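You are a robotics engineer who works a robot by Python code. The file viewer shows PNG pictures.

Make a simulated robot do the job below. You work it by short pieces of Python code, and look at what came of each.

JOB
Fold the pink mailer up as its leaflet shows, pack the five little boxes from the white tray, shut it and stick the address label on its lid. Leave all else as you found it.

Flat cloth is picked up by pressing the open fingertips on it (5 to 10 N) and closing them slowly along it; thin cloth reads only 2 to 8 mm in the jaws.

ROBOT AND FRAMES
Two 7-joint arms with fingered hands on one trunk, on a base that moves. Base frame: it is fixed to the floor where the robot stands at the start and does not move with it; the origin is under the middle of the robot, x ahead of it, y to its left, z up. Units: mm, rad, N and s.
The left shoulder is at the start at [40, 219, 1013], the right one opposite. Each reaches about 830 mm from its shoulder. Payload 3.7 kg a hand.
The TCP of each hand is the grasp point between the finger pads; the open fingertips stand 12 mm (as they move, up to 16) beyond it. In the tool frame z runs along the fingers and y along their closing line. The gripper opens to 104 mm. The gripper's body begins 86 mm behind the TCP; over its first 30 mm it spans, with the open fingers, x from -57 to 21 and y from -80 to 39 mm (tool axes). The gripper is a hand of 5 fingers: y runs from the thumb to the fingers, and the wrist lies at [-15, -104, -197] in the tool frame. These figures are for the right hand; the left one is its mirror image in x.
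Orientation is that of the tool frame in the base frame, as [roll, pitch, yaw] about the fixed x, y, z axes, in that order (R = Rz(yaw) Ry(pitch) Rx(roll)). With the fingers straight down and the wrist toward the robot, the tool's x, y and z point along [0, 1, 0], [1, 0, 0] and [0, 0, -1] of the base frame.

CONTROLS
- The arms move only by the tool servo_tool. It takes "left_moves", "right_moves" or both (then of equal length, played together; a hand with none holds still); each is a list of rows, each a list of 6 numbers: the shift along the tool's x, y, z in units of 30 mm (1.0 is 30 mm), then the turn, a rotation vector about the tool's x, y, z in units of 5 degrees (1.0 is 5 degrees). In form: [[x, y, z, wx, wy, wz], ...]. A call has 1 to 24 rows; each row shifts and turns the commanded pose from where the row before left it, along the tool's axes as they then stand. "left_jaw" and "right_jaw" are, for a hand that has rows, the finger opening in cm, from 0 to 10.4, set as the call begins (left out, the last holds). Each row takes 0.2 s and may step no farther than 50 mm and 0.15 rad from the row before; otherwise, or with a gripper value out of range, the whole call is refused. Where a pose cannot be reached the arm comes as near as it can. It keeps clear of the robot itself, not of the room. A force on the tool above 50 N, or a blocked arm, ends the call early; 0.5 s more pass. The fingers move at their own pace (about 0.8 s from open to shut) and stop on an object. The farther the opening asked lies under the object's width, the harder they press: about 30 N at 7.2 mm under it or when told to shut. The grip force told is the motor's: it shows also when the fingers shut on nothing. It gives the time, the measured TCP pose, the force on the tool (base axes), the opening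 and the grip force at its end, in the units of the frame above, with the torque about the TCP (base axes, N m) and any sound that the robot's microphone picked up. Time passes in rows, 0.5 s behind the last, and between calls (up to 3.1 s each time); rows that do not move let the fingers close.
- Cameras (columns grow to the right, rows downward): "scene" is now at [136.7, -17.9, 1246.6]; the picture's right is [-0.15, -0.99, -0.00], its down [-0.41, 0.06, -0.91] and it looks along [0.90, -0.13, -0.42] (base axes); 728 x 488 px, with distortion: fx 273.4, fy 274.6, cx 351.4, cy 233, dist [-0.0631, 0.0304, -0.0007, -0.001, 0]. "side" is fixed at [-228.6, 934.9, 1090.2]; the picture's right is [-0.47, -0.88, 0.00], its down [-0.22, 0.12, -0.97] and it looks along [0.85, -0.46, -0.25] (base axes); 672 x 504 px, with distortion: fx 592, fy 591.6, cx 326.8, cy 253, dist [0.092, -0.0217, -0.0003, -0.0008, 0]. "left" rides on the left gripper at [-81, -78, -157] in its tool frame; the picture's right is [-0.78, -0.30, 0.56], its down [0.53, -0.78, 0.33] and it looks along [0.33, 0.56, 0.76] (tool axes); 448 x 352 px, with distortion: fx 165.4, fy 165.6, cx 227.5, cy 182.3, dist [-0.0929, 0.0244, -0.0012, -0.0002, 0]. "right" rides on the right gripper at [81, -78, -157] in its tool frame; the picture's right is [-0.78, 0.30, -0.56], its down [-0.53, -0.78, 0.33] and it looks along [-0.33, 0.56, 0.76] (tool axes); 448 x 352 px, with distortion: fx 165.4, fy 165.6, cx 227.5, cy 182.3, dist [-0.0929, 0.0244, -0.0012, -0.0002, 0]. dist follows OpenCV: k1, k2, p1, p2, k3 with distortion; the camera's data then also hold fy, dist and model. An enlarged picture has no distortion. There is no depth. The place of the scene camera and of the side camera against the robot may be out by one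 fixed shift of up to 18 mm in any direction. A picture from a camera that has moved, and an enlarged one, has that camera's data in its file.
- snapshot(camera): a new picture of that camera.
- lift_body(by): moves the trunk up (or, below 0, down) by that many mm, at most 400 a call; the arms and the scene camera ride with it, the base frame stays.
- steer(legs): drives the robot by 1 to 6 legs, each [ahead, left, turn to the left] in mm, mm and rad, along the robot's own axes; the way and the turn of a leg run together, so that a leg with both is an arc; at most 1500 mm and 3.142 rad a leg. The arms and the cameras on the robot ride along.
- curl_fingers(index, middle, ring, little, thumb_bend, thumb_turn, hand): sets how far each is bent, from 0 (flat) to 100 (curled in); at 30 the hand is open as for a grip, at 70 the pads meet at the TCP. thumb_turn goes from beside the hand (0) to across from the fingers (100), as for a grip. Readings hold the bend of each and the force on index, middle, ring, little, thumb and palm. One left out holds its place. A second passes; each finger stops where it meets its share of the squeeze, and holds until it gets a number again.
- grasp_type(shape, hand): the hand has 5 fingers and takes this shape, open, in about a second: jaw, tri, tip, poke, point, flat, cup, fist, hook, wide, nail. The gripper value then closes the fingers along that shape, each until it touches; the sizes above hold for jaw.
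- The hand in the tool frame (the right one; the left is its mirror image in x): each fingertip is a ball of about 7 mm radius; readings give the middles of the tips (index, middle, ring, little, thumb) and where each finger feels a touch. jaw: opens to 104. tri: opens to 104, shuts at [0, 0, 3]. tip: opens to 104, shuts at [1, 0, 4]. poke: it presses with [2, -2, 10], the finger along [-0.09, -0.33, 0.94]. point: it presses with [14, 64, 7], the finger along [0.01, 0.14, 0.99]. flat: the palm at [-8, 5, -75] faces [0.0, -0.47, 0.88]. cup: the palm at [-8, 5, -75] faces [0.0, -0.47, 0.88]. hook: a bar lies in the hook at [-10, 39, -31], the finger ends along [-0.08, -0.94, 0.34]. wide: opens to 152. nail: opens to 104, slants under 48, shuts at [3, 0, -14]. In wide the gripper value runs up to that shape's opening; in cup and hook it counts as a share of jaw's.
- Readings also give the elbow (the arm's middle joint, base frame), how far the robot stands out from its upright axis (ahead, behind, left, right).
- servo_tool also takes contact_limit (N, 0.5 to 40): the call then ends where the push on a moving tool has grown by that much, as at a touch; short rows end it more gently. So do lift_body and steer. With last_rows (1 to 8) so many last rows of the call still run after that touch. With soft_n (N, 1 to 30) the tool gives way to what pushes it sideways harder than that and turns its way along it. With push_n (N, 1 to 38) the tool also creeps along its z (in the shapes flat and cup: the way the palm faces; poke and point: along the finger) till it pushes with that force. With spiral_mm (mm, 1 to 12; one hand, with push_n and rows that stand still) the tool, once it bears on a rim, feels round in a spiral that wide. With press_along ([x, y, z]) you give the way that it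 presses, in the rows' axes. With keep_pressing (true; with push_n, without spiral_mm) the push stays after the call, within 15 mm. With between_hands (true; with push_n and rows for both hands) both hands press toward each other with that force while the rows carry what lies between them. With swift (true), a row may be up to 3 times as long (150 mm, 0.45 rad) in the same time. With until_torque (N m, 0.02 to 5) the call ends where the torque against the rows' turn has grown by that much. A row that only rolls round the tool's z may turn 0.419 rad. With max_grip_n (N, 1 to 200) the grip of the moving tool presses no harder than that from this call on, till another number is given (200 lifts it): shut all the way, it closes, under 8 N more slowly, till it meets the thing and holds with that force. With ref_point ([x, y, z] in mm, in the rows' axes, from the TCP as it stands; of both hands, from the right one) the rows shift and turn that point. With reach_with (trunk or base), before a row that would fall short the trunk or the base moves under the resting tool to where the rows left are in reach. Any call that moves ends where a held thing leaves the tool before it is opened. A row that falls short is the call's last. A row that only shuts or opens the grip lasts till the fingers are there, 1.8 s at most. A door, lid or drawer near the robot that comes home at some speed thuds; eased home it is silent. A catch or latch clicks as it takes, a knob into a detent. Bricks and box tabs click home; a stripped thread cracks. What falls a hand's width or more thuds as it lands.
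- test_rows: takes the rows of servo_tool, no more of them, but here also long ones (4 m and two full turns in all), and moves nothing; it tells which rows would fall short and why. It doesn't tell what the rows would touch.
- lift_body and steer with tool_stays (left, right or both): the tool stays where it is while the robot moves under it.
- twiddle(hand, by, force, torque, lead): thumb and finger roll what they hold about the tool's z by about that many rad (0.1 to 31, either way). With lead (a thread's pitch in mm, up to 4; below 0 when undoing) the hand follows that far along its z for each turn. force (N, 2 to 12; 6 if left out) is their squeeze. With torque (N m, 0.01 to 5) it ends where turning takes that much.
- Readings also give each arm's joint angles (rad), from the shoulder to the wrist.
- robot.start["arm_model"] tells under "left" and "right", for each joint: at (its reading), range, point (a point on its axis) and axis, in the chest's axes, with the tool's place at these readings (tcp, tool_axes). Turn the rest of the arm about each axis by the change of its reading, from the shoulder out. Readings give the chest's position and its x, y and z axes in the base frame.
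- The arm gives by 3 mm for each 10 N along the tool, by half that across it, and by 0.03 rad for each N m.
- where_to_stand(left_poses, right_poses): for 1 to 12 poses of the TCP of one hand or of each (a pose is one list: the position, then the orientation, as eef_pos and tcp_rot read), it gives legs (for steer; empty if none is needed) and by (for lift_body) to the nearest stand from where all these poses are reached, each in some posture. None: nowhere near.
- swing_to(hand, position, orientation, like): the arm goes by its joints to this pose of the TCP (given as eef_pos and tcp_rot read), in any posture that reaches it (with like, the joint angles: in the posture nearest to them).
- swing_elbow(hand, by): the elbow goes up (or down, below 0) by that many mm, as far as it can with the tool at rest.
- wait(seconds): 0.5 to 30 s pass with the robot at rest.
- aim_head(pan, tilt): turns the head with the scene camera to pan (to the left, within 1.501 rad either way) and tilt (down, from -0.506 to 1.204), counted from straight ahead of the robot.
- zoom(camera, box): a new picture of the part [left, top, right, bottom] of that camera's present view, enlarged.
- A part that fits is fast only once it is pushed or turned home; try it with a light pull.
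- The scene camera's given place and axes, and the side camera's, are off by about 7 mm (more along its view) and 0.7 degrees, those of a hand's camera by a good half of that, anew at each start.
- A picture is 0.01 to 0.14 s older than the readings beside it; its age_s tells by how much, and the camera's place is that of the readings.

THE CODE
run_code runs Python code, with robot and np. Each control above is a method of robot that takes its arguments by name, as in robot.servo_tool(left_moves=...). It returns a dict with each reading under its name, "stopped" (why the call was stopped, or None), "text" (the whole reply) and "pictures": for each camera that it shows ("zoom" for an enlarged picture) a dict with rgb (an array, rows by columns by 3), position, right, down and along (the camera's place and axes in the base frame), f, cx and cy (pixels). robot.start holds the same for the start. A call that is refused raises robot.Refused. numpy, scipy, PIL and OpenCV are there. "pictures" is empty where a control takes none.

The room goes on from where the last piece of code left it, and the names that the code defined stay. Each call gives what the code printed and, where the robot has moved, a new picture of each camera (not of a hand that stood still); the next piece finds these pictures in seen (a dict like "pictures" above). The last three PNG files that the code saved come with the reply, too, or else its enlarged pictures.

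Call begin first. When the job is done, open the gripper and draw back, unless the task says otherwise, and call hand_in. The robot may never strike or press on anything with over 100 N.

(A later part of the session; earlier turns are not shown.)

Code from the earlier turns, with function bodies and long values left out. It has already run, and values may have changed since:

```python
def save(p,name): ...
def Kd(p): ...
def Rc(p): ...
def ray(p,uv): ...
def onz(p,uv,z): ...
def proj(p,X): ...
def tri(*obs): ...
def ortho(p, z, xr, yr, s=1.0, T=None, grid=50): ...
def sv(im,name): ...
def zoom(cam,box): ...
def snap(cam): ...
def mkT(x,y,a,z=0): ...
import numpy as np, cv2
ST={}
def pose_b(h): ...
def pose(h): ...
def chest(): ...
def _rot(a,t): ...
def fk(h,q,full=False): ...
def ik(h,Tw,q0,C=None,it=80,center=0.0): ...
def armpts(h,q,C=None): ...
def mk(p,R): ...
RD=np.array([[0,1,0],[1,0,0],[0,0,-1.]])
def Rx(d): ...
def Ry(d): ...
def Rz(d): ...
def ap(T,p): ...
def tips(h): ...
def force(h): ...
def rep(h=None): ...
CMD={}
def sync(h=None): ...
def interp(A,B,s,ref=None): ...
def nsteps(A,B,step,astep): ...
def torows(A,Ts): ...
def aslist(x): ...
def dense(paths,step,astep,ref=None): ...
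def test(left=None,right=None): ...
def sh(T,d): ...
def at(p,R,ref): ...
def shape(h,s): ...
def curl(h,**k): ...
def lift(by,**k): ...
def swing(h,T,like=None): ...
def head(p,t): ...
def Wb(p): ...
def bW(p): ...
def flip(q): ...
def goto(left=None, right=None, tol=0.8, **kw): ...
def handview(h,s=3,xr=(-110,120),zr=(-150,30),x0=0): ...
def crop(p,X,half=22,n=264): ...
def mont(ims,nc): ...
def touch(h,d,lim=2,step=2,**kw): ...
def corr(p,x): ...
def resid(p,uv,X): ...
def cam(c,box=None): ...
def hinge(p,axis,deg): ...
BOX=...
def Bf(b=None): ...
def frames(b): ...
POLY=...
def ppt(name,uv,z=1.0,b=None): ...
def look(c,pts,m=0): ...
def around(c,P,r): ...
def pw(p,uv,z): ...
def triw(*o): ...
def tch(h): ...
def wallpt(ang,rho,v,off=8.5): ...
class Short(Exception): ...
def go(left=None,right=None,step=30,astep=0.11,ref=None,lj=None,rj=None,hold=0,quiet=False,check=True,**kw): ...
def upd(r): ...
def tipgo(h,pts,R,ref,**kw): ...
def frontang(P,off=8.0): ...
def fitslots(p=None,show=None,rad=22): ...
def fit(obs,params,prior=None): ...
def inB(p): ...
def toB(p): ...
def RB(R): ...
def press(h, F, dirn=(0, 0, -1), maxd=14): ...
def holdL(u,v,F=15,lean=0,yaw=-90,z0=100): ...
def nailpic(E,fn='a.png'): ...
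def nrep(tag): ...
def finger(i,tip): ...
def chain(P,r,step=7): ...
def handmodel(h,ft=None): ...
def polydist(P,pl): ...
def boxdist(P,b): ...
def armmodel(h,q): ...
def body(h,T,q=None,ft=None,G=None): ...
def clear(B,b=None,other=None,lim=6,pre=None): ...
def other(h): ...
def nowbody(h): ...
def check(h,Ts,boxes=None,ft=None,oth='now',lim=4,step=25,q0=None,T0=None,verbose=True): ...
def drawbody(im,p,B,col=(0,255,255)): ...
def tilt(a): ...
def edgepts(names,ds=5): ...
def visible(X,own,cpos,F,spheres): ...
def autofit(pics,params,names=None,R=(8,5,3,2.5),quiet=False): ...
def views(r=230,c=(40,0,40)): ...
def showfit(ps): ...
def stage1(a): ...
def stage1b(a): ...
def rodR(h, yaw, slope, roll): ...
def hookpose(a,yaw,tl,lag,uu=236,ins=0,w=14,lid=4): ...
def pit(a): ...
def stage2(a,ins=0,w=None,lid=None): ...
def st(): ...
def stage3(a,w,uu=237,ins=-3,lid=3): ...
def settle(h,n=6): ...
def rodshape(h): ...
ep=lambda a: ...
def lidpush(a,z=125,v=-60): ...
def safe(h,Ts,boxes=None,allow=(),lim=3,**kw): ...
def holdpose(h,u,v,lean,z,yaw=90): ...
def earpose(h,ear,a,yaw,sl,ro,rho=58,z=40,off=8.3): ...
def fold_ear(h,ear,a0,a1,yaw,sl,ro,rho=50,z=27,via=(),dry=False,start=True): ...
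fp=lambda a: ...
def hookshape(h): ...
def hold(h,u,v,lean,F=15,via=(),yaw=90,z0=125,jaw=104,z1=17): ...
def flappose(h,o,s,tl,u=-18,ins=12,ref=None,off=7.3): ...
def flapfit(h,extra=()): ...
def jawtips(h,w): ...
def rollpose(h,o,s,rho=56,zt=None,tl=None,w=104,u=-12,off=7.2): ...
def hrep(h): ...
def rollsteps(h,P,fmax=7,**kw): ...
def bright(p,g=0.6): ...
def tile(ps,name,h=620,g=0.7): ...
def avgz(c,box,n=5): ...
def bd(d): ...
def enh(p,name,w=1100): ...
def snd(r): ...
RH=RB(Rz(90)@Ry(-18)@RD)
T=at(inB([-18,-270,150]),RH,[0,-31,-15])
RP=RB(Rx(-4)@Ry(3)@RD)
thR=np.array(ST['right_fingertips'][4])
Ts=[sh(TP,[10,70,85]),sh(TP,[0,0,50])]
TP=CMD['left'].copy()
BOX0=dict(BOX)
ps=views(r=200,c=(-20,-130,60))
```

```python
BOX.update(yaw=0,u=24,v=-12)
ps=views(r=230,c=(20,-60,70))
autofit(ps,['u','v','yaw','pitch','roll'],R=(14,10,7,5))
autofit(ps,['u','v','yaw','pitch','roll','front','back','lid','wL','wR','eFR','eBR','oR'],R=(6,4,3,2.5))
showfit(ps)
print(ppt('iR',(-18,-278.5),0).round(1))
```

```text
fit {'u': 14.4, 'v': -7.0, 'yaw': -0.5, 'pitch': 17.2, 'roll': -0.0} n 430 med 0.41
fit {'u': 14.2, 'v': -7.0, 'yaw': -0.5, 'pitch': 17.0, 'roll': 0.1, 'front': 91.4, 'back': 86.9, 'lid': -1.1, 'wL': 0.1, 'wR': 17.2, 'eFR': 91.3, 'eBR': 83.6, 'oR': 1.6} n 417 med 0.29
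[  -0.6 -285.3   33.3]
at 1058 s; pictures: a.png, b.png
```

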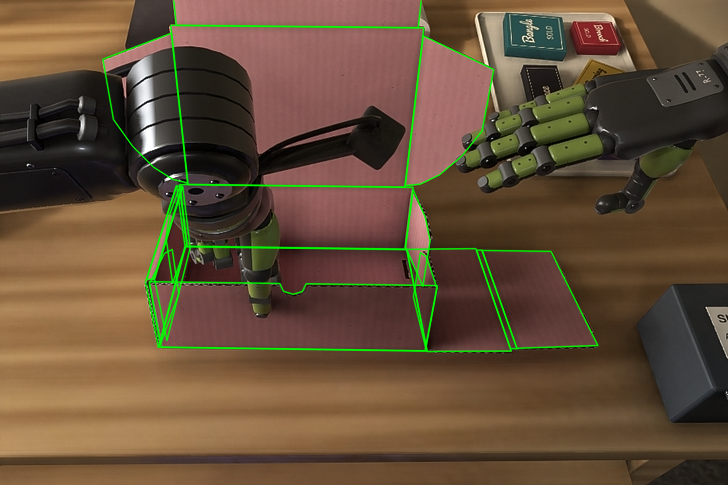

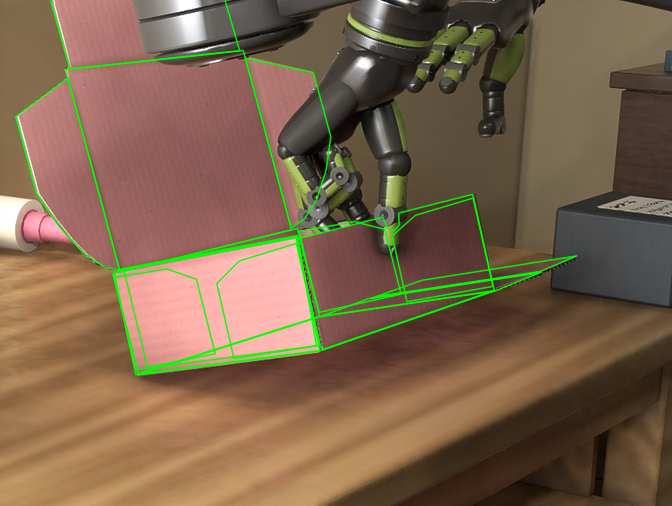

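```python
r=go(left=sh(CMD['left'],[0,25,0]),step=4);hrep('left')
BOX['v']+=25
ps=views(r=230,c=(20,-60,70))
autofit(ps,['u','v','yaw','pitch','roll'],R=(14,10,7,5))
autofit(ps,['u','v','yaw','pitch','roll','front','back','lid','wR','eFR','eBR','oR'],R=(6,4,3,2.5))
showfit(ps)
print(ppt('iR',(-18,-278.5),0).round(1), inB([-18,-278.5,0]).round(1))
RH=RB(Rz(90)@Ry(-18)@RD)
Ts=[at(inB([-18,-300,110]),RH,thR),at(inB([-18,-300,50]),RH,thR),at(inB([-18,-298,16]),RH,thR),at(inB([-18,-266.5,16]),RH,thR)]
q,res=check('right',Ts,lim=25)
```

```text
dev left [ 1.9 -1.6  2.3] 0.6
   tips [[-49.5, 40.9, 99.5], [-47.3, 59.0, 97.0], [-59.2, 50.0, 103.6]] ff [4.7, 3.4, 0.0, 0.0, 8.2, 0.1] w 0.3 F [-1.  -0.2 -0.3]
fit {'u': 12.7, 'v': 10.8, 'yaw': -7.3, 'pitch': 16.6, 'roll': 0.1} n 432 med 0.36
fit {'u': 12.7, 'v': 10.7, 'yaw': -7.3, 'pitch': 16.6, 'roll': 0.1, 'front': 91.6, 'back': 86.8, 'lid': -1.1, 'wR': 17.7, 'eFR': 91.1, 'eBR': 83.6, 'oR': 1.6} n 427 med 0.28
[ -35.3 -263.9   32.6] [ -40.7 -263.2    0. ]
0 q [ 0.53  1.16 -0.63  1.74  2.1  -1.15 -1.25] margin 0.56  {}
1 q [ 0.46  1.09 -0.67  1.64  2.07 -1.11 -1.38] margin 0.77  {'thumb/iR': 17.2}
2 q [ 0.43  1.04 -0.69  1.57  2.05 -1.09 -1.45] margin 0.8  {'thumb/iR': 12.2, 'thumb/table': 1.4, 'index/oR': 17.4, 'middle/oR': 24.0, 'index/sR': 21.6, 'wrist/disp': 11.8}
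3 q [ 0.46  0.99 -0.72  1.62  1.99 -1.04 -1.37] margin 0.84  {'index/oR': 17.9, 'middle/oR': 24.5, 'thumb/iR': 2.7, 'thenar/iR': 9.6, 'thumb/table': 1.4, 'index/eFR': 22.4, 'middle/eFR': 9.4, 'ring/eFR': 19.1, 'middle/eBR': 19.4, 'ring/eBR': 10.3}
at 1059 s; pictures: scene, left, side, a.png, b.png
```

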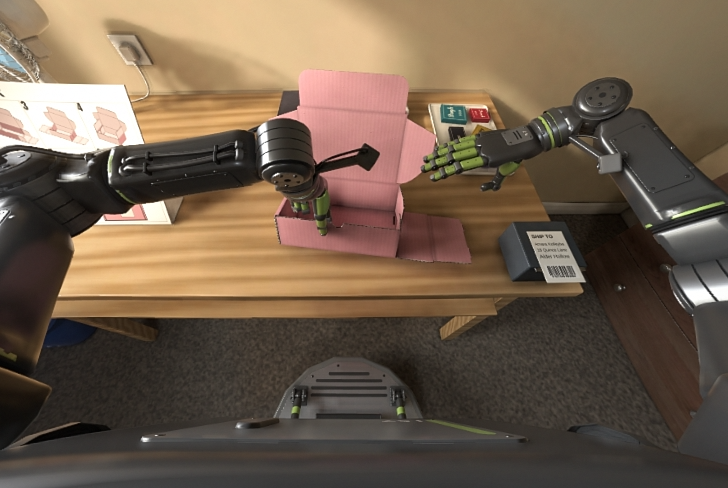

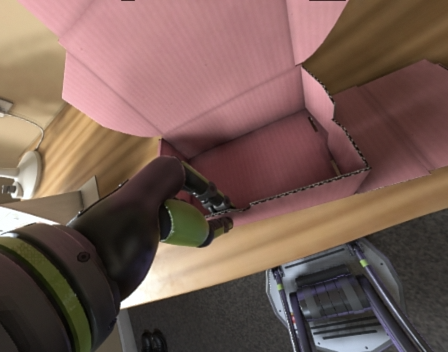

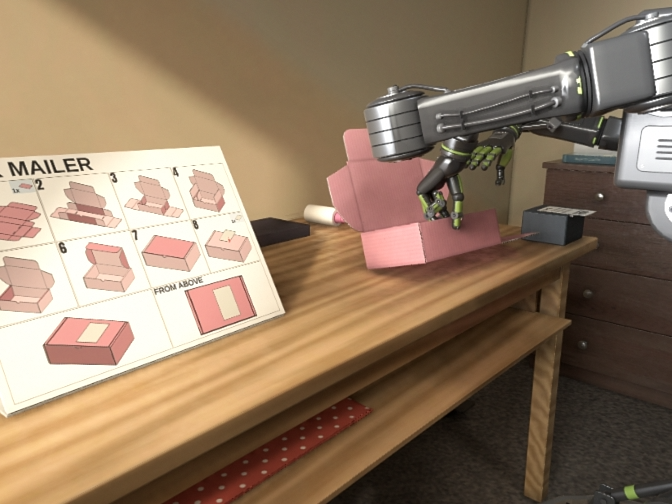

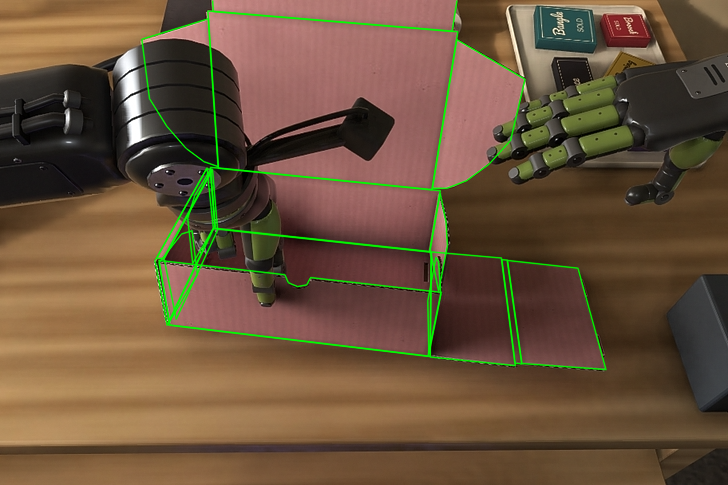

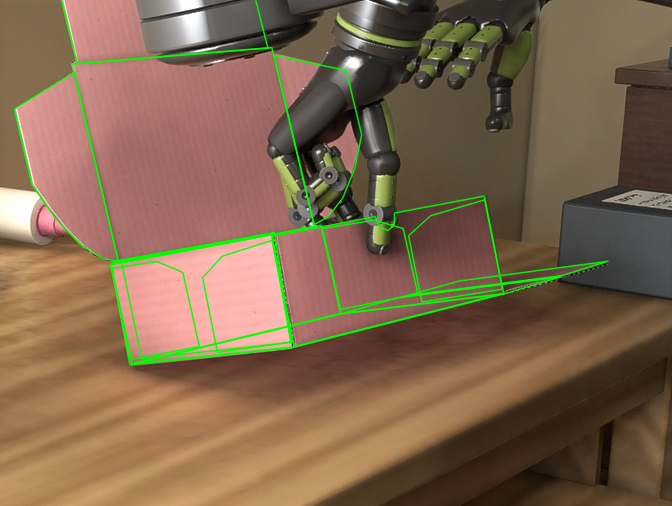

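```python
def rotz_about(T,p,a):
    M=np.eye(4);M[:3,:3]=Rz(a);M[:3,3]=np.array(p)-Rz(a)@np.array(p);return M@T
P=pose('left')[:3,3]
Tn=sh(rotz_about(CMD['left'],P,12),[4,0,0])
q,res=check('left',[Tn],lim=0)
r=go(left=Tn,step=4,astep=0.03);hrep('left')
BOX['v']+=12;BOX['yaw']+=8
ps=views(r=230,c=(20,-60,70))
autofit(ps,['u','v','yaw','pitch','roll'],R=(16,12,8,5))
autofit(ps,['u','v','yaw','pitch','roll','front','back','lid','wR','eFR','eBR','oR'],R=(6,4,3,2.5))
showfit(ps)
RH=RB(Rz(90)@Ry(-18)@RD)
Ts=[at(inB([-18,-300,110]),RH,thR),at(inB([-18,-300,50]),RH,thR),at(inB([-18,-298,16]),RH,thR),at(inB([-18,-266.5,16]),RH,thR)]
q,res=check('right',Ts,lim=25)
```

```text
0 q [ 1.29  0.5  -1.44  1.99  1.02 -1.66  1.78] margin 0.34  {'index/front': -0.6, 'middle/front': -1.7, 'thumb/front': -5.3}
   tips [[-47.0, 21.1, 99.9], [-50.7, 39.4, 97.5], [-61.3, 24.6, 103.8]] ff [4.0, 4.8, 0.0, 0.0, 8.8, 0.1] w 0.3 F [ 0.1 -0.9 -0.4]
fit {'u': 19.2, 'v': 17.2, 'yaw': -0.1, 'pitch': 16.5, 'roll': 0.1} n 433 med 0.33
fit {'u': 19.3, 'v': 17.2, 'yaw': -0.1, 'pitch': 16.6, 'roll': 0.1, 'front': 91.3, 'back': 87.0, 'lid': -1.3, 'wR': 17.0, 'eFR': 91.2, 'eBR': 83.6, 'oR': 1.5} n 418 med 0.29
0 q [ 0.72  0.98 -0.69  1.49  2.05 -1.38 -1.33] margin 0.55  {}
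1 q [ 0.65  0.92 -0.72  1.39  2.02 -1.33 -1.46] margin 0.65  {'thumb/iR': 17.3}
2 q [ 0.62  0.88 -0.73  1.32  2.   -1.31 -1.54] margin 0.69  {'thumb/iR': 12.1, 'thumb/table': 1.4, 'index/oR': 17.6, 'middle/oR': 24.1, 'index/sR': 21.7, 'wrist/disp': 13.8}
3 q [ 0.62  0.84 -0.76  1.38  1.97 -1.26 -1.47] margin 0.72  {'index/oR': 18.0, 'middle/oR': 24.6, 'thumb/iR': 2.6, 'thenar/iR': 9.8, 'thumb/table': 1.4, 'index/eFR': 22.5, 'middle/eFR': 9.5, 'ring/eFR': 19.3, 'middle/eBR': 19.3, 'ring/eBR': 10.2}
at 1061 s; pictures: scene, left, side, a.png, b.png
```

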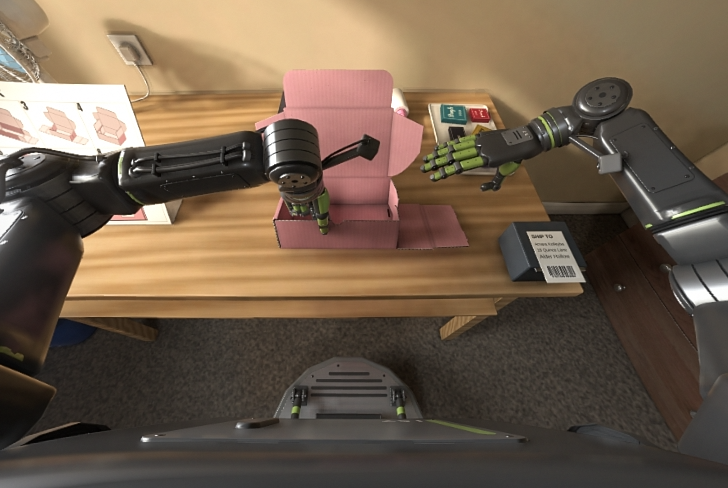

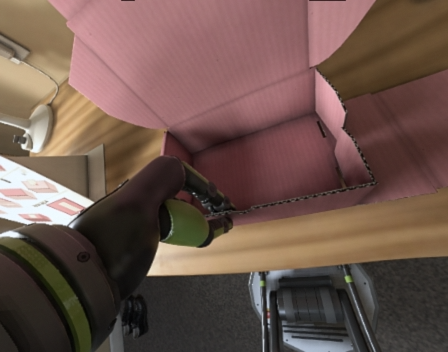

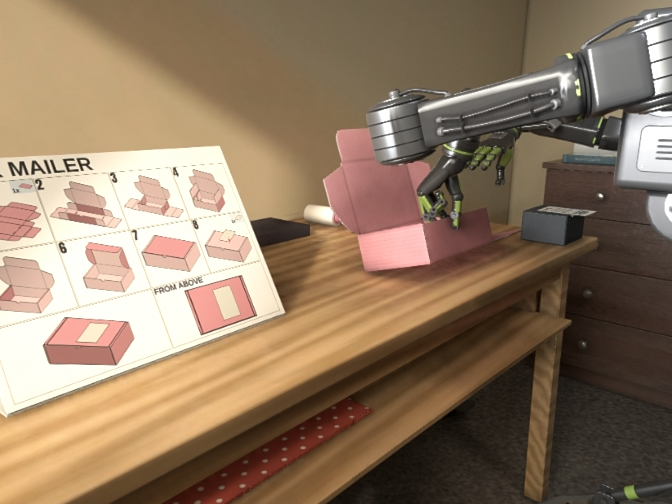

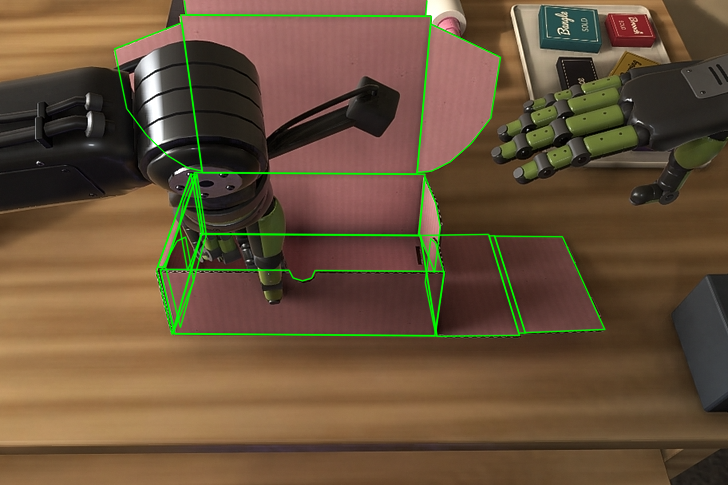

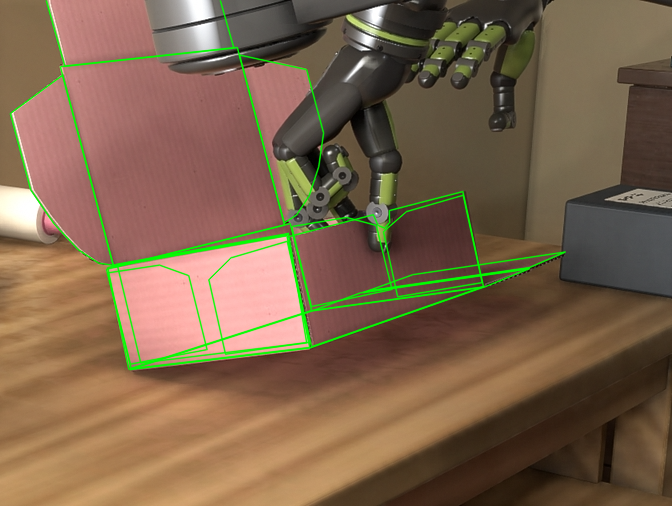

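```python
goto(right=Ts[:2],step=15)
goto(right=at(inB([-18,-298,30]),RH,thR),step=6)
hrep('right')
p=around('side',[-20,-380,110],170);tile([p],'a.png',700)
p=around('scene',[-20,-350,80],200);tile([p],'b.png',600)
```

```text
tips [[-27.0, -183.1, 75.8], [-5.3, -169.7, 75.9], [-18.2, -298.2, 29.2]] ff [0.0, 0.0, 0.0, 0.0, 0.1, 0.0] w 110.7 F [-0.3  0.4  0.3]
at 1067 s; pictures: scene, right, side, a.png, b.png
```

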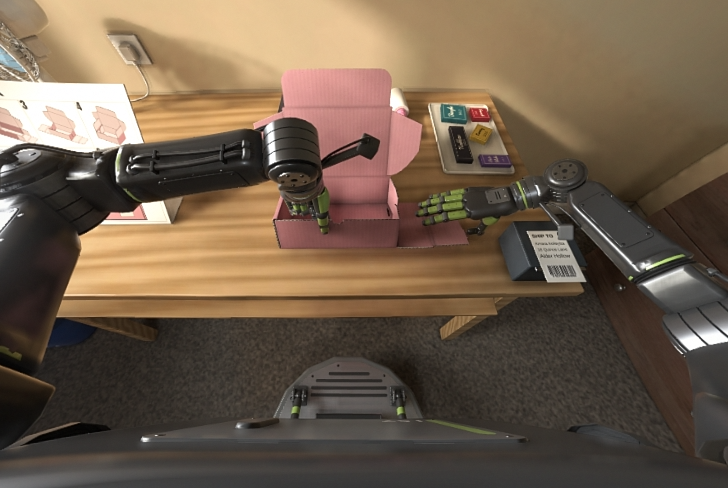

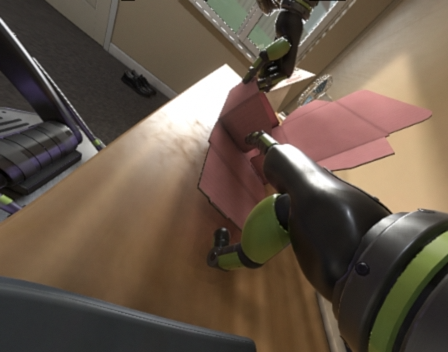

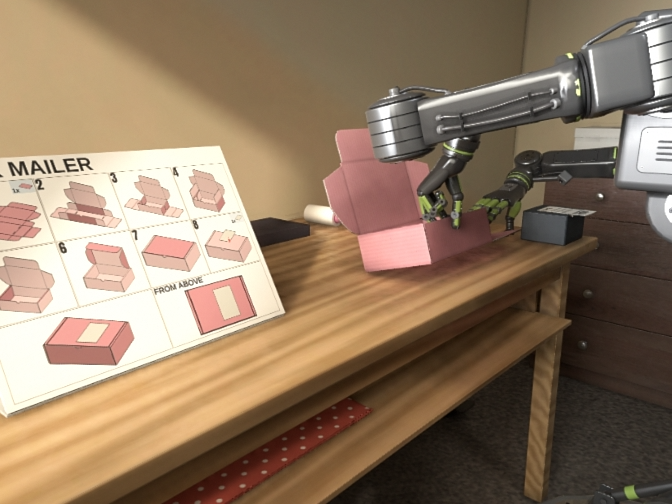

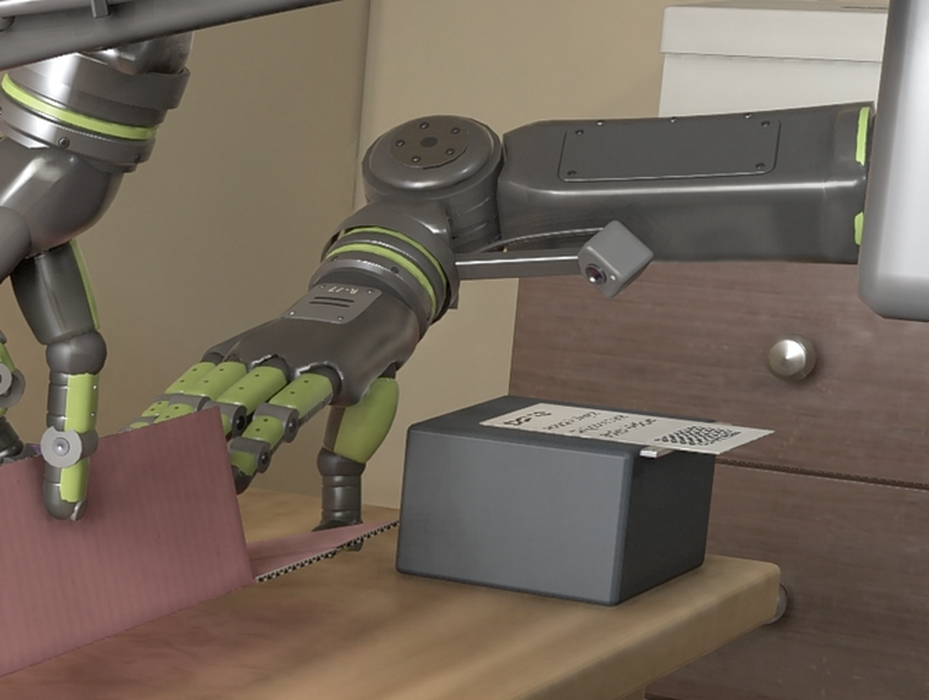

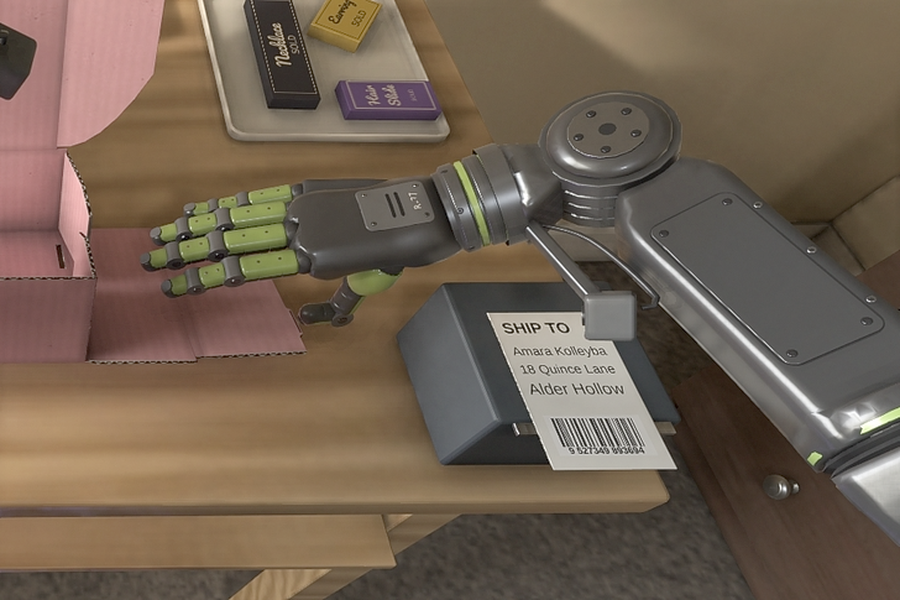

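```python
goto(right=at(inB([-18,-298,16]),RH,thR),step=5)
r=go(right=at(inB([-18,-266.5,16]),RH,thR),step=5,hold=1);hrep('right')
p=around('scene',inB([-18,-270,25]),70);q_=around('side',inB([-18,-270,25]),70);tile([p,q_],'a.png',560)
```

```text
tips [[-27.1, -150.8, 62.4], [-5.5, -137.4, 62.5], [-18.1, -266.3, 16.8]] ff [0.1, 0.0, 0.0, 0.0, 0.0, 0.0] w 110.7 F [ 0.4 -0.9  0. ]
at 1070 s; pictures: scene, right, side, a.png
```

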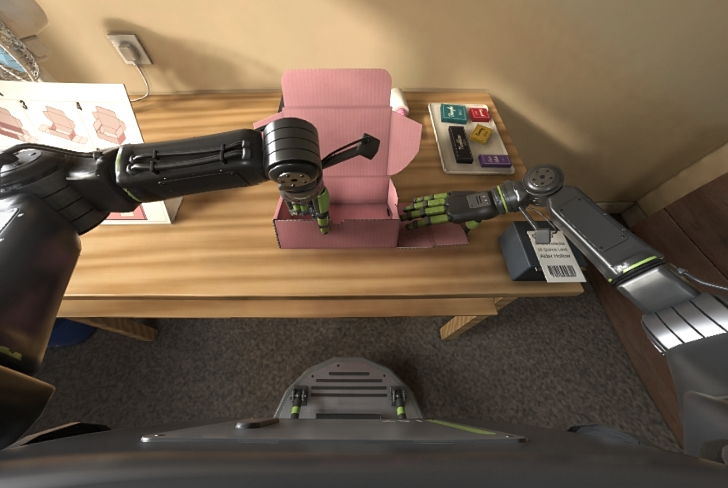

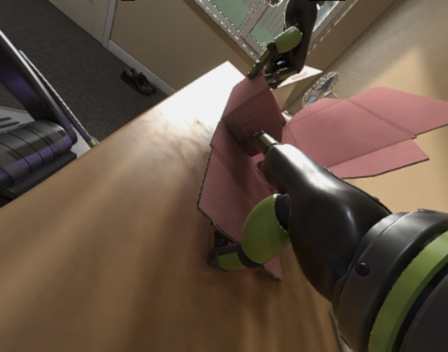

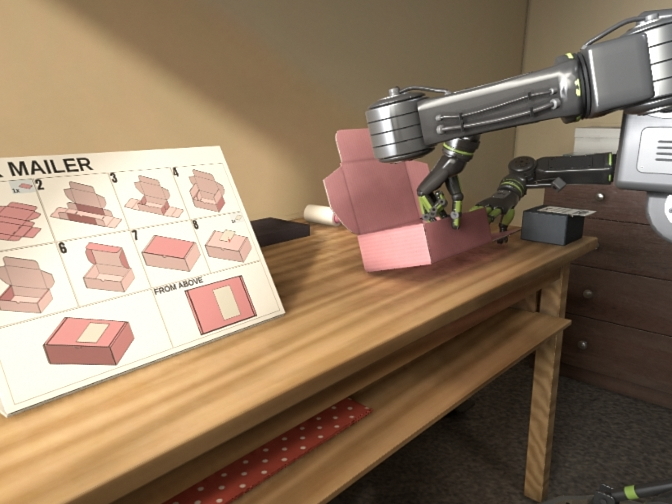

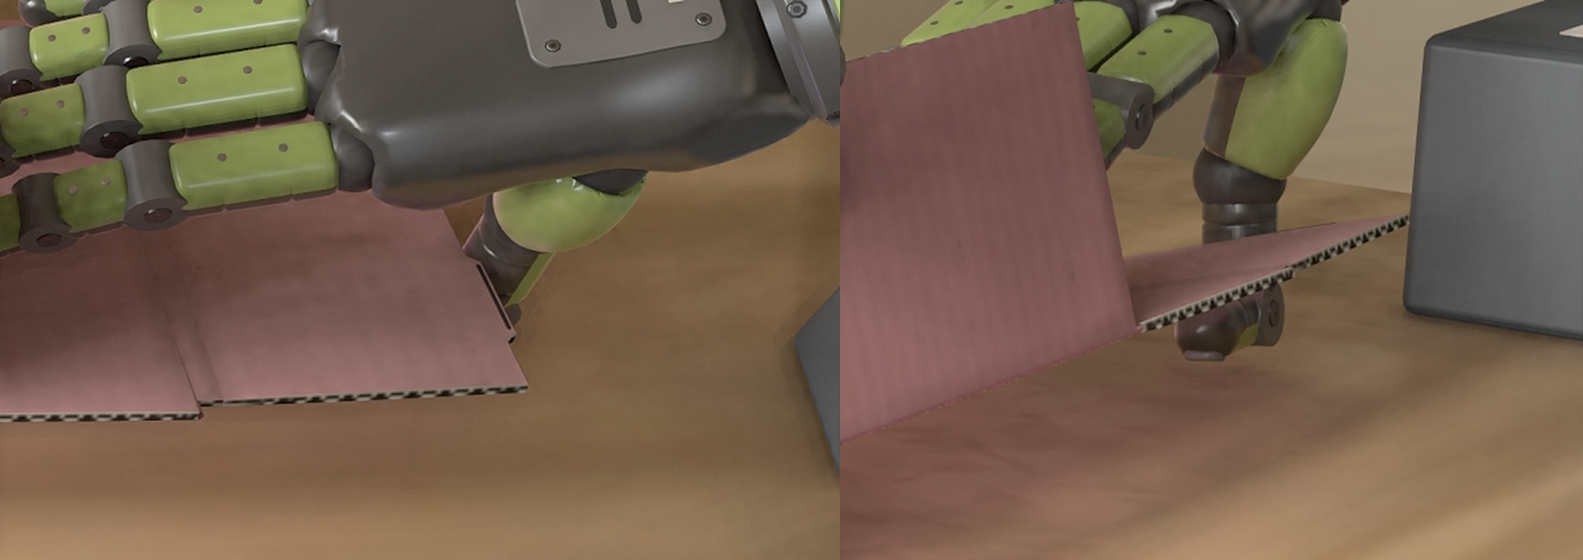

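```python
sync('left');TP=CMD['left'].copy()
for a in (-4,-8,-12,-15):
    r=go(left=pit(a)@TP,step=4,astep=0.03,quiet=True);print(a,r['stopped']);hrep('left')
    if r['stopped'] or np.linalg.norm(force('left'))>6: break
print(ST['right_finger forces'])
r=go(left=CMD['left'],lj=45,hold=5,quiet=True);hrep('left')
sync('left');goto(left=[sh(CMD['left'],[0,0,50]),sh(CMD['left'],[10,80,80])],step=15)
BOX.update(pitch=0,oR=6,sR=2,iR=2,rollR=0)
ps=views(r=230,c=(20,-60,70))
autofit(ps,['u','v','yaw','pitch','roll','oR','sR','iR'],R=(14,10,7,5,3))
showfit(ps);hrep('right')
```

```text
-4 None
   tips [[-55.2, 20.7, 91.6], [-56.6, 38.9, 88.3], [-69.0, 25.2, 94.3]] ff [4.4, 4.3, 0.0, 0.1, 8.8, 0.0] w 0.3 F [ 0.7 -0.4  0. ]
-8 None
   tips [[-63.2, 19.4, 81.7], [-64.6, 36.8, 79.6], [-77.1, 23.8, 83.5]] ff [4.8, 5.0, 0.1, 0.0, 9.7, 0.0] w 0.3 F [ 0.6 -0.2  0.1]
-12 None
   tips [[-67.9, 19.5, 69.7], [-69.1, 37.0, 67.6], [-81.9, 24.0, 70.5]] ff [4.8, 4.6, 0.1, 0.0, 9.9, 0.0] w 0.3 F [-0.2  0.2 -0.1]
-15 None
   tips [[-70.5, 18.9, 63.4], [-71.5, 36.1, 61.2], [-84.5, 23.3, 63.5]] ff [5.1, 4.3, 0.1, 0.0, 9.7, 0.0] w 0.3 F [-0.3  0.6  0.8]
[0.1, 0.0, 0.0, 0.0, 0.5, 0.1]
   tips [[-44.8, 26.0, 61.1], [-50.3, 43.4, 58.4], [-105.3, 17.0, 65.7]] ff [0.0, 0.0, 0.0, 0.1, 0.0, 0.0] w 45.7 F [-0.4 -0.3 -0.1]
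fit {'u': 19.3, 'v': 18.9, 'yaw': 2.0, 'pitch': -0.3, 'roll': 1.1, 'oR': 7.0, 'sR': 2.8, 'iR': -1.9} n 537 med 0.43
   tips [[-32.8, -151.0, 62.3], [-10.7, -138.4, 62.4], [-27.9, -266.8, 16.7]] ff [0.1, 0.0, 0.0, 0.0, 0.3, 0.0] w 110.7 F [ 0.9 -0.4 -1.8]
at 1081 s; pictures: scene, left, side, a.png, b.png
```

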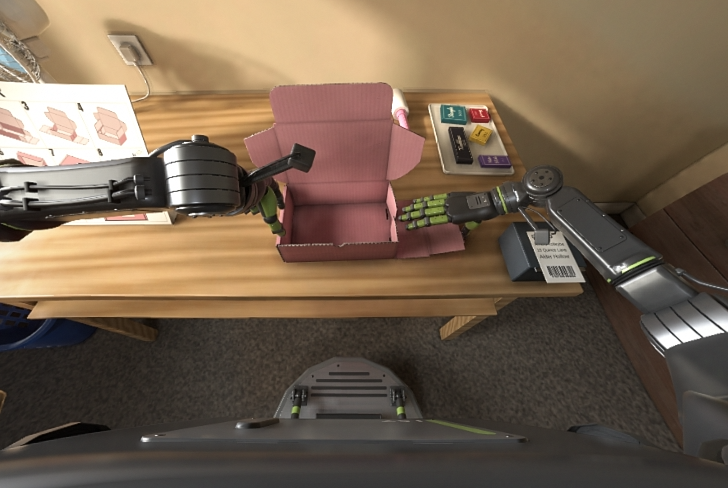

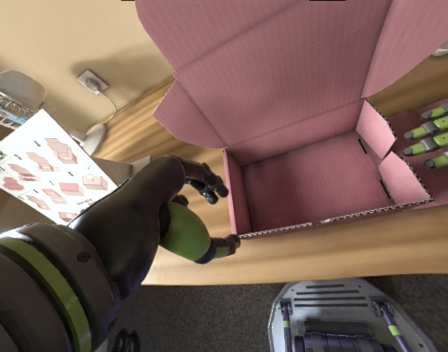

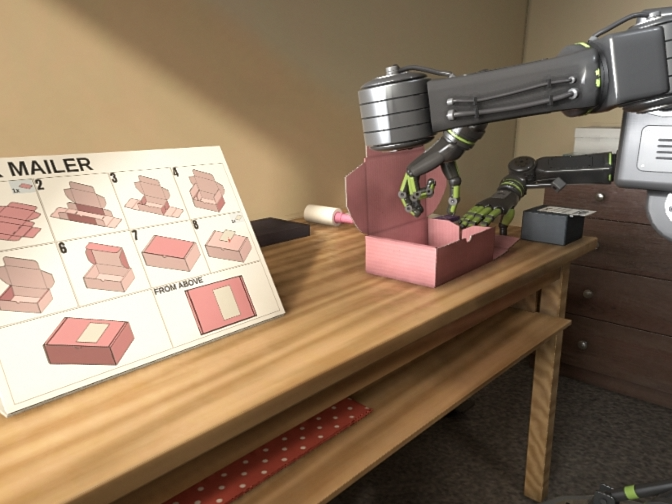

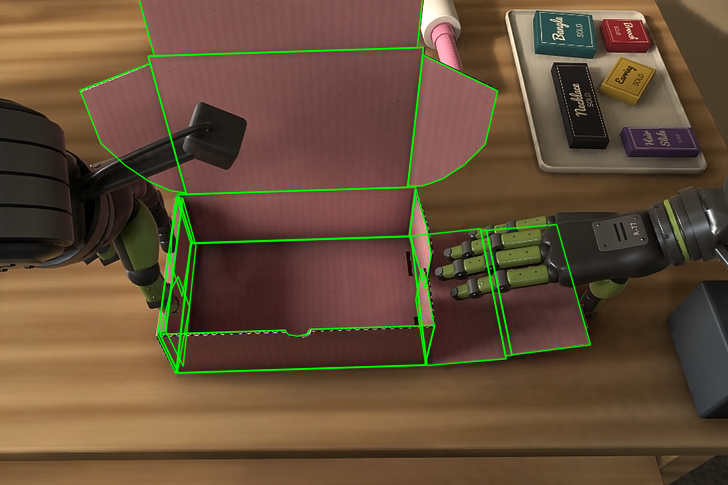

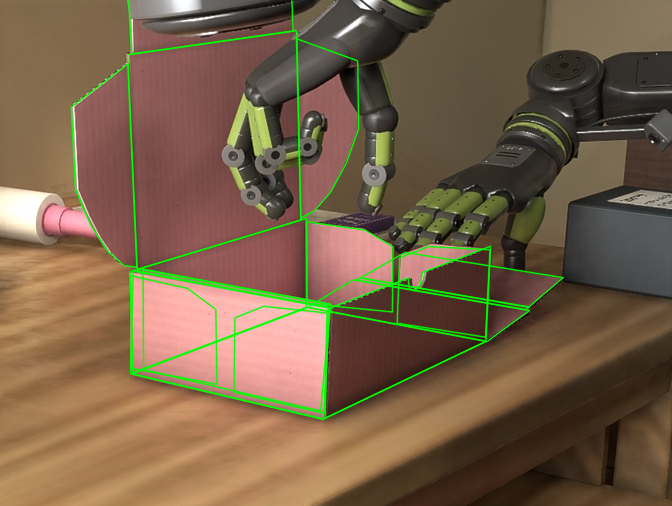

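```python
BOX.update(pitch=0,roll=0,oR=8,sR=1,iR=1)
shape('left','tip');sync('left');go(left=CMD['left'],lj=76,hold=4,quiet=True);settle('left');print(ST['left_fingertips'])
Ts=[holdpose('left',0,60,0,150,60),holdpose('left',0,44,0,125),holdpose('left',0,44,0,22),holdpose('left',0,44,0,11)]
q,res=check('left',Ts,lim=14)
```

```text
[[-0.2, 44.9, 3.8], [9.2, -3.7, -48.4], [25.0, -7.4, -55.8], [36.2, -8.8, -61.8], [0.5, -46.9, 3.3]]
0 q [ 1.44  0.8  -1.5   1.91  1.41 -0.94  0.12] margin 0.2  {}
1 q [ 1.37  0.67 -1.46  1.66  1.8  -1.04 -0.67] margin 0.66  {}
2 q [ 1.2   0.63 -1.52  1.54  1.73 -0.89 -0.81] margin 0.87  {'thumb/oL': 12.1, 'thumb/sL': 6.1, 'thumb/iL': 4.1, 'thumb/eFL': 5.6, 'thumb/eBL': 13.4, 'index/base': 12.0, 'thumb/base': 12.2}
3 q [ 1.18  0.62 -1.53  1.52  1.72 -0.88 -0.82] margin 0.99  {'index/base': 1.0, 'thumb/base': 1.2, 'thumb/eFL': 5.6, 'thumb/eBL': 13.3, 'thumb/oL': 12.1, 'thumb/iL': 4.1, 'index/table': 3.0, 'thumb/table': 3.2}
at 1084 s; pictures: scene, left, side
```

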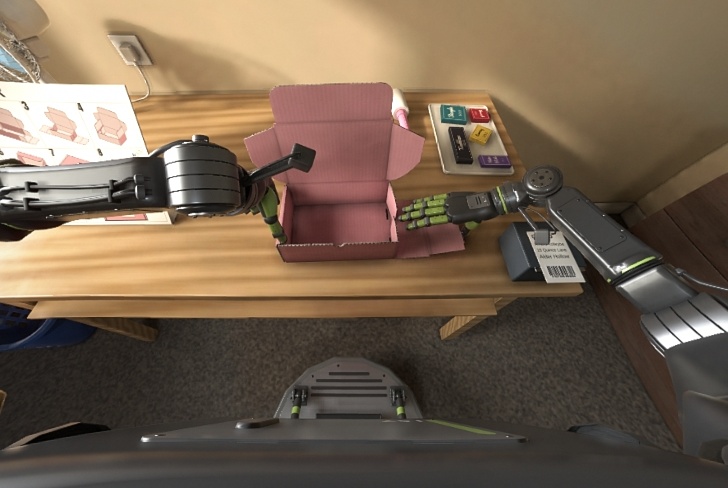

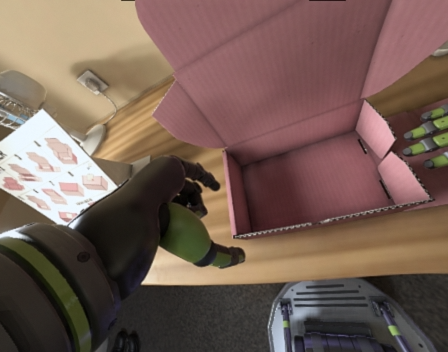

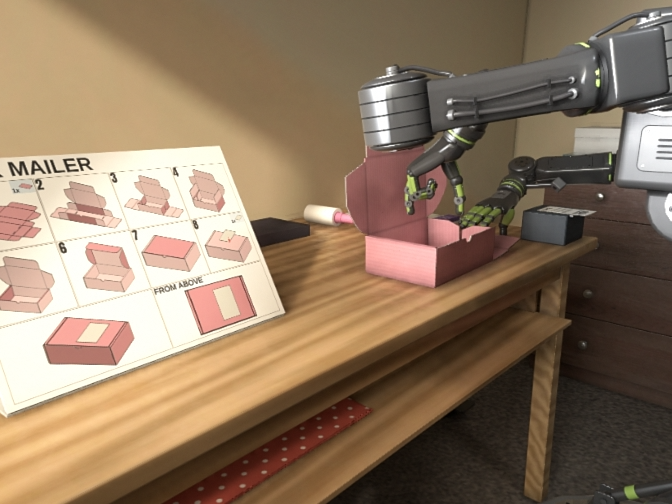

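```python
hold('left',0,42,0,F=17,via=[holdpose('left',0,60,0,150,60)],jaw=76,z1=22)
hrep('left');hrep('right')
ps=flapfit('right');showfit(ps)
FS=[(14,3,18),(22,4,18),(32,5,19),(44,6,21),(56,7,23),(68,8,25),(80,9,26),(90,24,28),(90,40,30),(90,56,32),(90,72,33)]
INS=[12,12,13,13,14,15,16,17,17,17,17]
TB=[flappose('right',o,s,tl,u=-20,ins=i) for (o,s,tl),i in zip(FS,INS)]
q,res=check('right',[t for t,b in TB],[b for t,b in TB],lim=10)
```

```text
press left 8.8 mm [-1.8  1.9 17. ] [8.2, 0.0, 0.1, 0.0, 9.1, 0.1] 76.3
   tips [[2.4, -6.2, 9.4], [10.6, 43.8, 60.2], [1.5, 86.6, 10.3]] ff [8.2, 0.0, 0.1, 0.0, 9.1, 0.1] w 76.3 F [-1.8  1.9 17. ]
   tips [[-33.4, -150.5, 60.7], [-11.3, -137.9, 60.8], [-28.8, -266.2, 15.0]] ff [0.1, 0.0, 0.1, 0.0, 0.5, 0.1] w 110.7 F [-0.4 -0.4 -1.2]
fit {'u': 19.3, 'v': 18.8, 'yaw': 2.1, 'oR': 9.0, 'sR': -2.4, 'iR': 5.2} n 386 med 0.52
0 q [ 0.68  0.83 -0.78  1.36  1.97 -1.31 -1.46] margin 0.7  {'thumb/iR': -0.2}
1 q [ 0.71  0.84 -0.77  1.41  1.97 -1.31 -1.4 ] margin 0.7  {'thumb/iR': -0.2}
2 q [ 0.73  0.85 -0.77  1.46  1.98 -1.31 -1.33] margin 0.7  {'thumb/iR': -0.2}
3 q [ 0.75  0.84 -0.75  1.52  2.   -1.29 -1.27] margin 0.71  {'thumb/iR': -0.3}
4 q [ 0.77  0.82 -0.75  1.56  2.01 -1.27 -1.2 ] margin 0.72  {'thumb/iR': -0.2}
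5 q [ 0.79  0.78 -0.76  1.6   2.   -1.23 -1.14] margin 0.76  {'thumb/iR': -0.3}
6 q [ 0.81  0.74 -0.78  1.63  1.97 -1.19 -1.08] margin 0.8  {'thumb/iR': -0.3}
7 q [ 0.81  0.66 -0.81  1.64  1.93 -1.13 -1.04] margin 0.85  {'thumb/iR': -0.4}
8 q [ 0.79  0.63 -0.81  1.63  1.93 -1.1  -1.06] margin 0.88  {'thumb/iR': -0.2}
9 q [ 0.76  0.6  -0.81  1.61  1.93 -1.07 -1.09] margin 0.9  {'thumb/iR': -0.2}
10 q [ 0.74  0.57 -0.82  1.58  1.93 -1.05 -1.13] margin 0.93  {'thumb/iR': -6.0}
at 1100 s; pictures: scene, left, side, a.png, b.png
```

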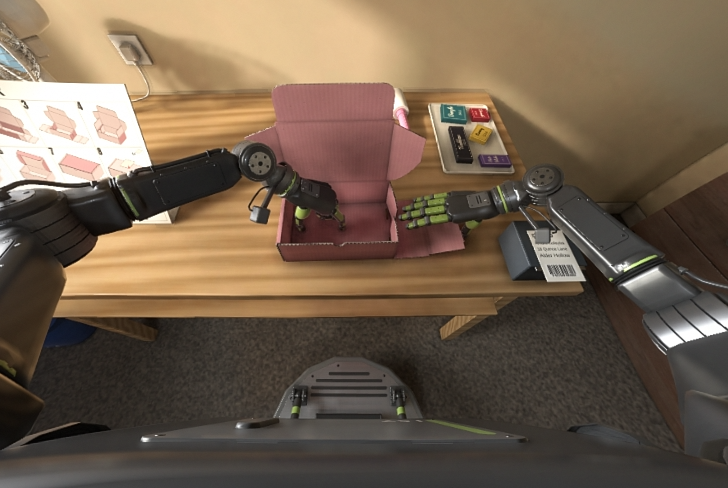

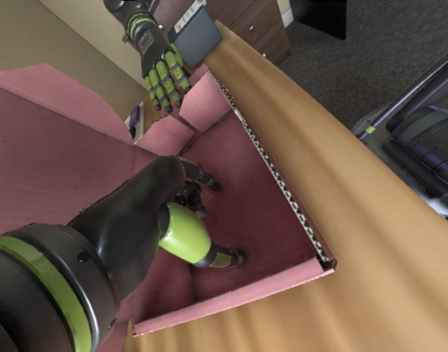

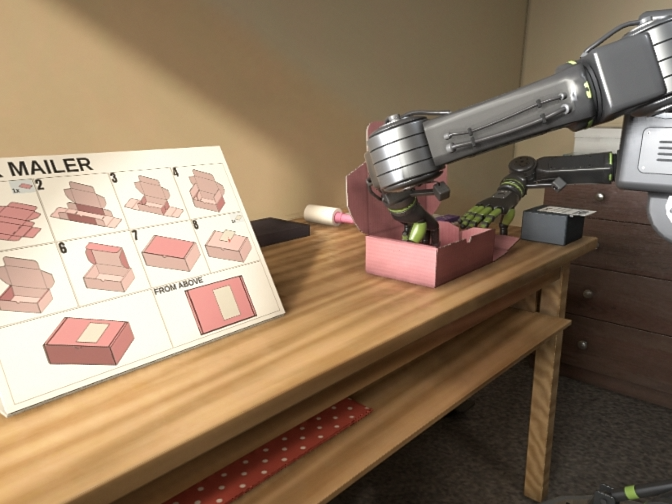

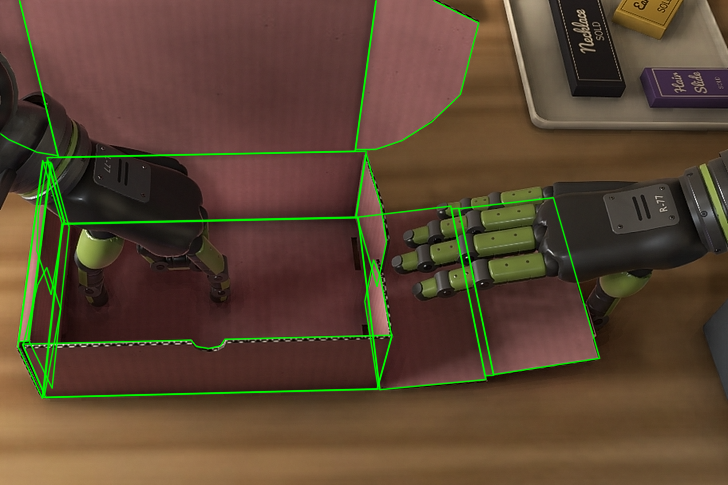

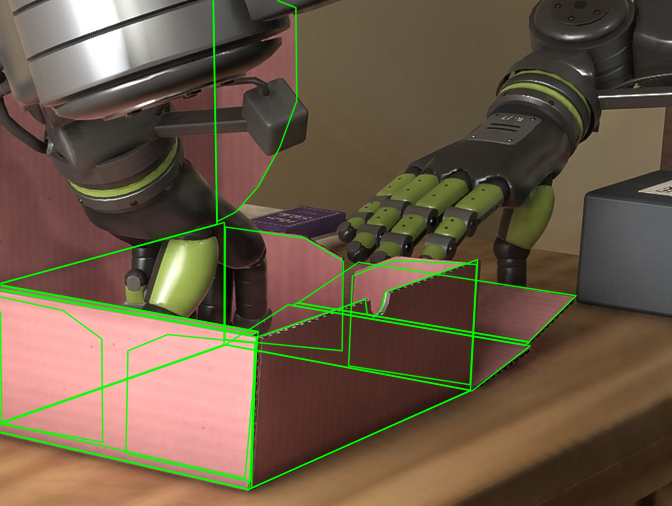

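```python
def edgepts(name,b,n=25,z=1.0):
    P=np.array(POLY[name],float);out=[]
    for i in range(len(P)):
        for t in np.linspace(0,1,n,endpoint=False): out.append(ppt(name,tuple(P[i]*(1-t)+P[(i+1)%len(P)]*t),z,b))
    return np.array(out)
from matplotlib.path import Path as MP
print(POLY['wR'],POLY['lid'],POLY['tuck'])
```

```text
Traceback (most recent call last):
  File "code129", line 6, in <module>
    from matplotlib.path import Path as MP
ModuleNotFoundError: No module named 'matplotlib'
at 1100 s; pictures: none, as the robot has not moved
```

```python
import cv2
from scipy.spatial import cKDTree
def surfpts(name,b,d=2.0,z=1.0):
    P=np.array(POLY[name],np.float32);lo=P.min(0);hi=P.max(0)
    G=[(x,y) for x in np.arange(lo[0],hi[0]+.1,d) for y in np.arange(lo[1],hi[1]+.1,d) if cv2.pointPolygonTest(P,(float(x),float(y)),False)>=0]
    for i in range(len(P)):
        n=int(np.linalg.norm(P[i]-P[(i+1)%len(P)])/0.7)+1
        for t in np.linspace(0,1,n,endpoint=False): G.append(tuple(P[i]*(1-t)+P[(i+1)%len(P)]*t))
    o=ppt(name,(0,0),z,b);ex=ppt(name,(1,0),z,b)-o;ey=ppt(name,(0,1),z,b)-o;G=np.array(G)
    return o+G[:,:1]*ex+G[:,1:]*ey
def pdist(n1,n2,b):
    A=surfpts(n1,b);Bp=surfpts(n2,b);d,i=cKDTree(Bp).query(A);k=d.argmin();return round(d[k]-2,1),toB(A[k]).round(0)
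print(POLY['wR'],POLY['lid'],POLY['tuck'])
print({k:round(BOX[k],1) for k in('back','lid','wR','wL')})
for o,s in [(50,6),(56,7),(62,7),(68,8),(74,8),(80,9),(86,12),(90,24),(90,40),(90,56),(90,90)]:
    b=dict(BOX,oR=o,sR=s/2,iR=s/2);print(o,s,pdist('iR','wR',b),pdist('oR','wR',b),pdist('iR','lid',b))
```

```text
[(156, -112), (160, -127), (173, -145), (195, -163), (222, -177.5), (278, -177.5), (301, -112)] [(154.3, -112), (307.5, -112), (307.5, 112), (154.3, 112)] [(307.5, -107), (360, -107), (372, -102), (377, -90), (377, 90), (372, 102), (360, 107), (307.5, 107)]
{'back': 87.0, 'lid': -1.3, 'wR': 17.0, 'wL': 0.1}
50 6 (np.float64(40.5), array([  71., -196.,   94.])) (np.float64(44.3), array([  76., -172.,   60.])) (np.float64(63.4), array([  76., -176.,   64.]))
56 7 (np.float64(27.2), array([  72., -191.,  112.])) (np.float64(36.6), array([  77., -166.,   64.])) (np.float64(55.9), array([  77., -169.,   70.]))
62 7 (np.float64(11.2), array([  70., -187.,  141.])) (np.float64(29.1), array([  77., -159.,   69.])) (np.float64(48.3), array([  76., -162.,   74.]))
68 8 (np.float64(-1.8), array([  72., -171.,  148.])) (np.float64(22.0), array([  78., -152.,   72.])) (np.float64(40.5), array([  77., -154.,   78.]))
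74 8 (np.float64(-1.8), array([  75., -150.,  111.])) (np.float64(15.3), array([  79., -144.,   75.])) (np.float64(32.6), array([  76., -146.,   81.]))
80 9 (np.float64(-0.6), array([  76., -137.,   91.])) (np.float64(9.0), array([  79., -137.,   77.])) (np.float64(24.6), array([  76., -137.,   83.]))
86 12 (np.float64(1.2), array([  76., -128.,   85.])) (np.float64(3.5), array([  80., -129.,   78.])) (np.float64(14.9), array([  75., -123.,  126.]))
90 24 (np.float64(3.1), array([  77., -122.,   84.])) (np.float64(2.0), array([  80., -124.,   78.])) (np.float64(8.6), array([  76., -114.,  101.]))
90 40 (np.float64(3.3), array([  76., -121.,   84.])) (np.float64(2.0), array([  80., -124.,   78.])) (np.float64(7.6), array([  76., -114.,   93.]))
90 56 (np.float64(3.6), array([  77., -120.,   84.])) (np.float64(2.0), array([  80., -124.,   78.])) (np.float64(7.0), array([  76., -113.,   89.]))
90 90 (np.float64(4.1), array([  76., -118.,   83.])) (np.float64(2.0), array([  80., -124.,   78.])) (np.float64(6.4), array([  76., -113.,   83.]))
at 1100 s; pictures: none, as the robot has not moved
```

```python
sync('right')
for (T,b),k in list(zip(TB,FS))[:5]:
    r=go(right=T,step=5,astep=0.04,quiet=True);BOX.update(b);print(k,r['stopped'],ST['right_finger forces'],force('right').round(1),force('left').round(1))
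    if r['stopped'] or max(ST['right_finger forces'])>5: break
ps=flapfit('right',extra=['eBR','back','lid']);showfit(ps)
```

```text
(14, 3, 18) None [0.0, 0.0, 0.0, 0.0, 0.6, 0.1] [-0.7 -0.5 -1.1] [-1.2  2.5 17.3]
(22, 4, 18) None [0.0, 0.1, 0.1, 0.0, 1.1, 0.0] [-0.4 -0.5 -0.8] [-0.3  0.9 15.9]
(32, 5, 19) None [0.1, 0.1, 0.0, 0.0, 1.1, 0.1] [-0.1  0.4 -1.2] [-0.2  1.6 16. ]
(44, 6, 21) None [0.0, 0.0, 0.1, 0.1, 0.8, 0.0] [ 0.6 -0.2 -0.4] [ 0.1  1.1 15. ]
(56, 7, 23) None [0.1, 0.1, 0.0, 0.0, 0.8, 0.0] [-0.4 -1.2 -0.9] [-0.4  0.  15.9]
Traceback (most recent call last):
  File "code131", line 5, in <module>
    ps=flapfit('right',extra=['eBR','back','lid']);showfit(ps)
  File "code94", line 4, in flapfit
    ps=views(c=(0,sg*110,70),r=170);autofit(ps,['u','v','yaw','o'+n,'s'+n,'i'+n]+list(extra),R=(10,7,5,3,2.5));return ps
                                    ~~~~~~~^^^^^^^^^^^^^^^^^^^^^^^^^^^^^^^^^^^^^^^^^^^^^^^^^^^^^^^^^^^^^^^^^^^
TypeError: edgepts() missing 1 required positional argument: 'b'
at 1110 s; pictures: scene, right, side, 1408_zoom.png, 1410_zoom.png
```

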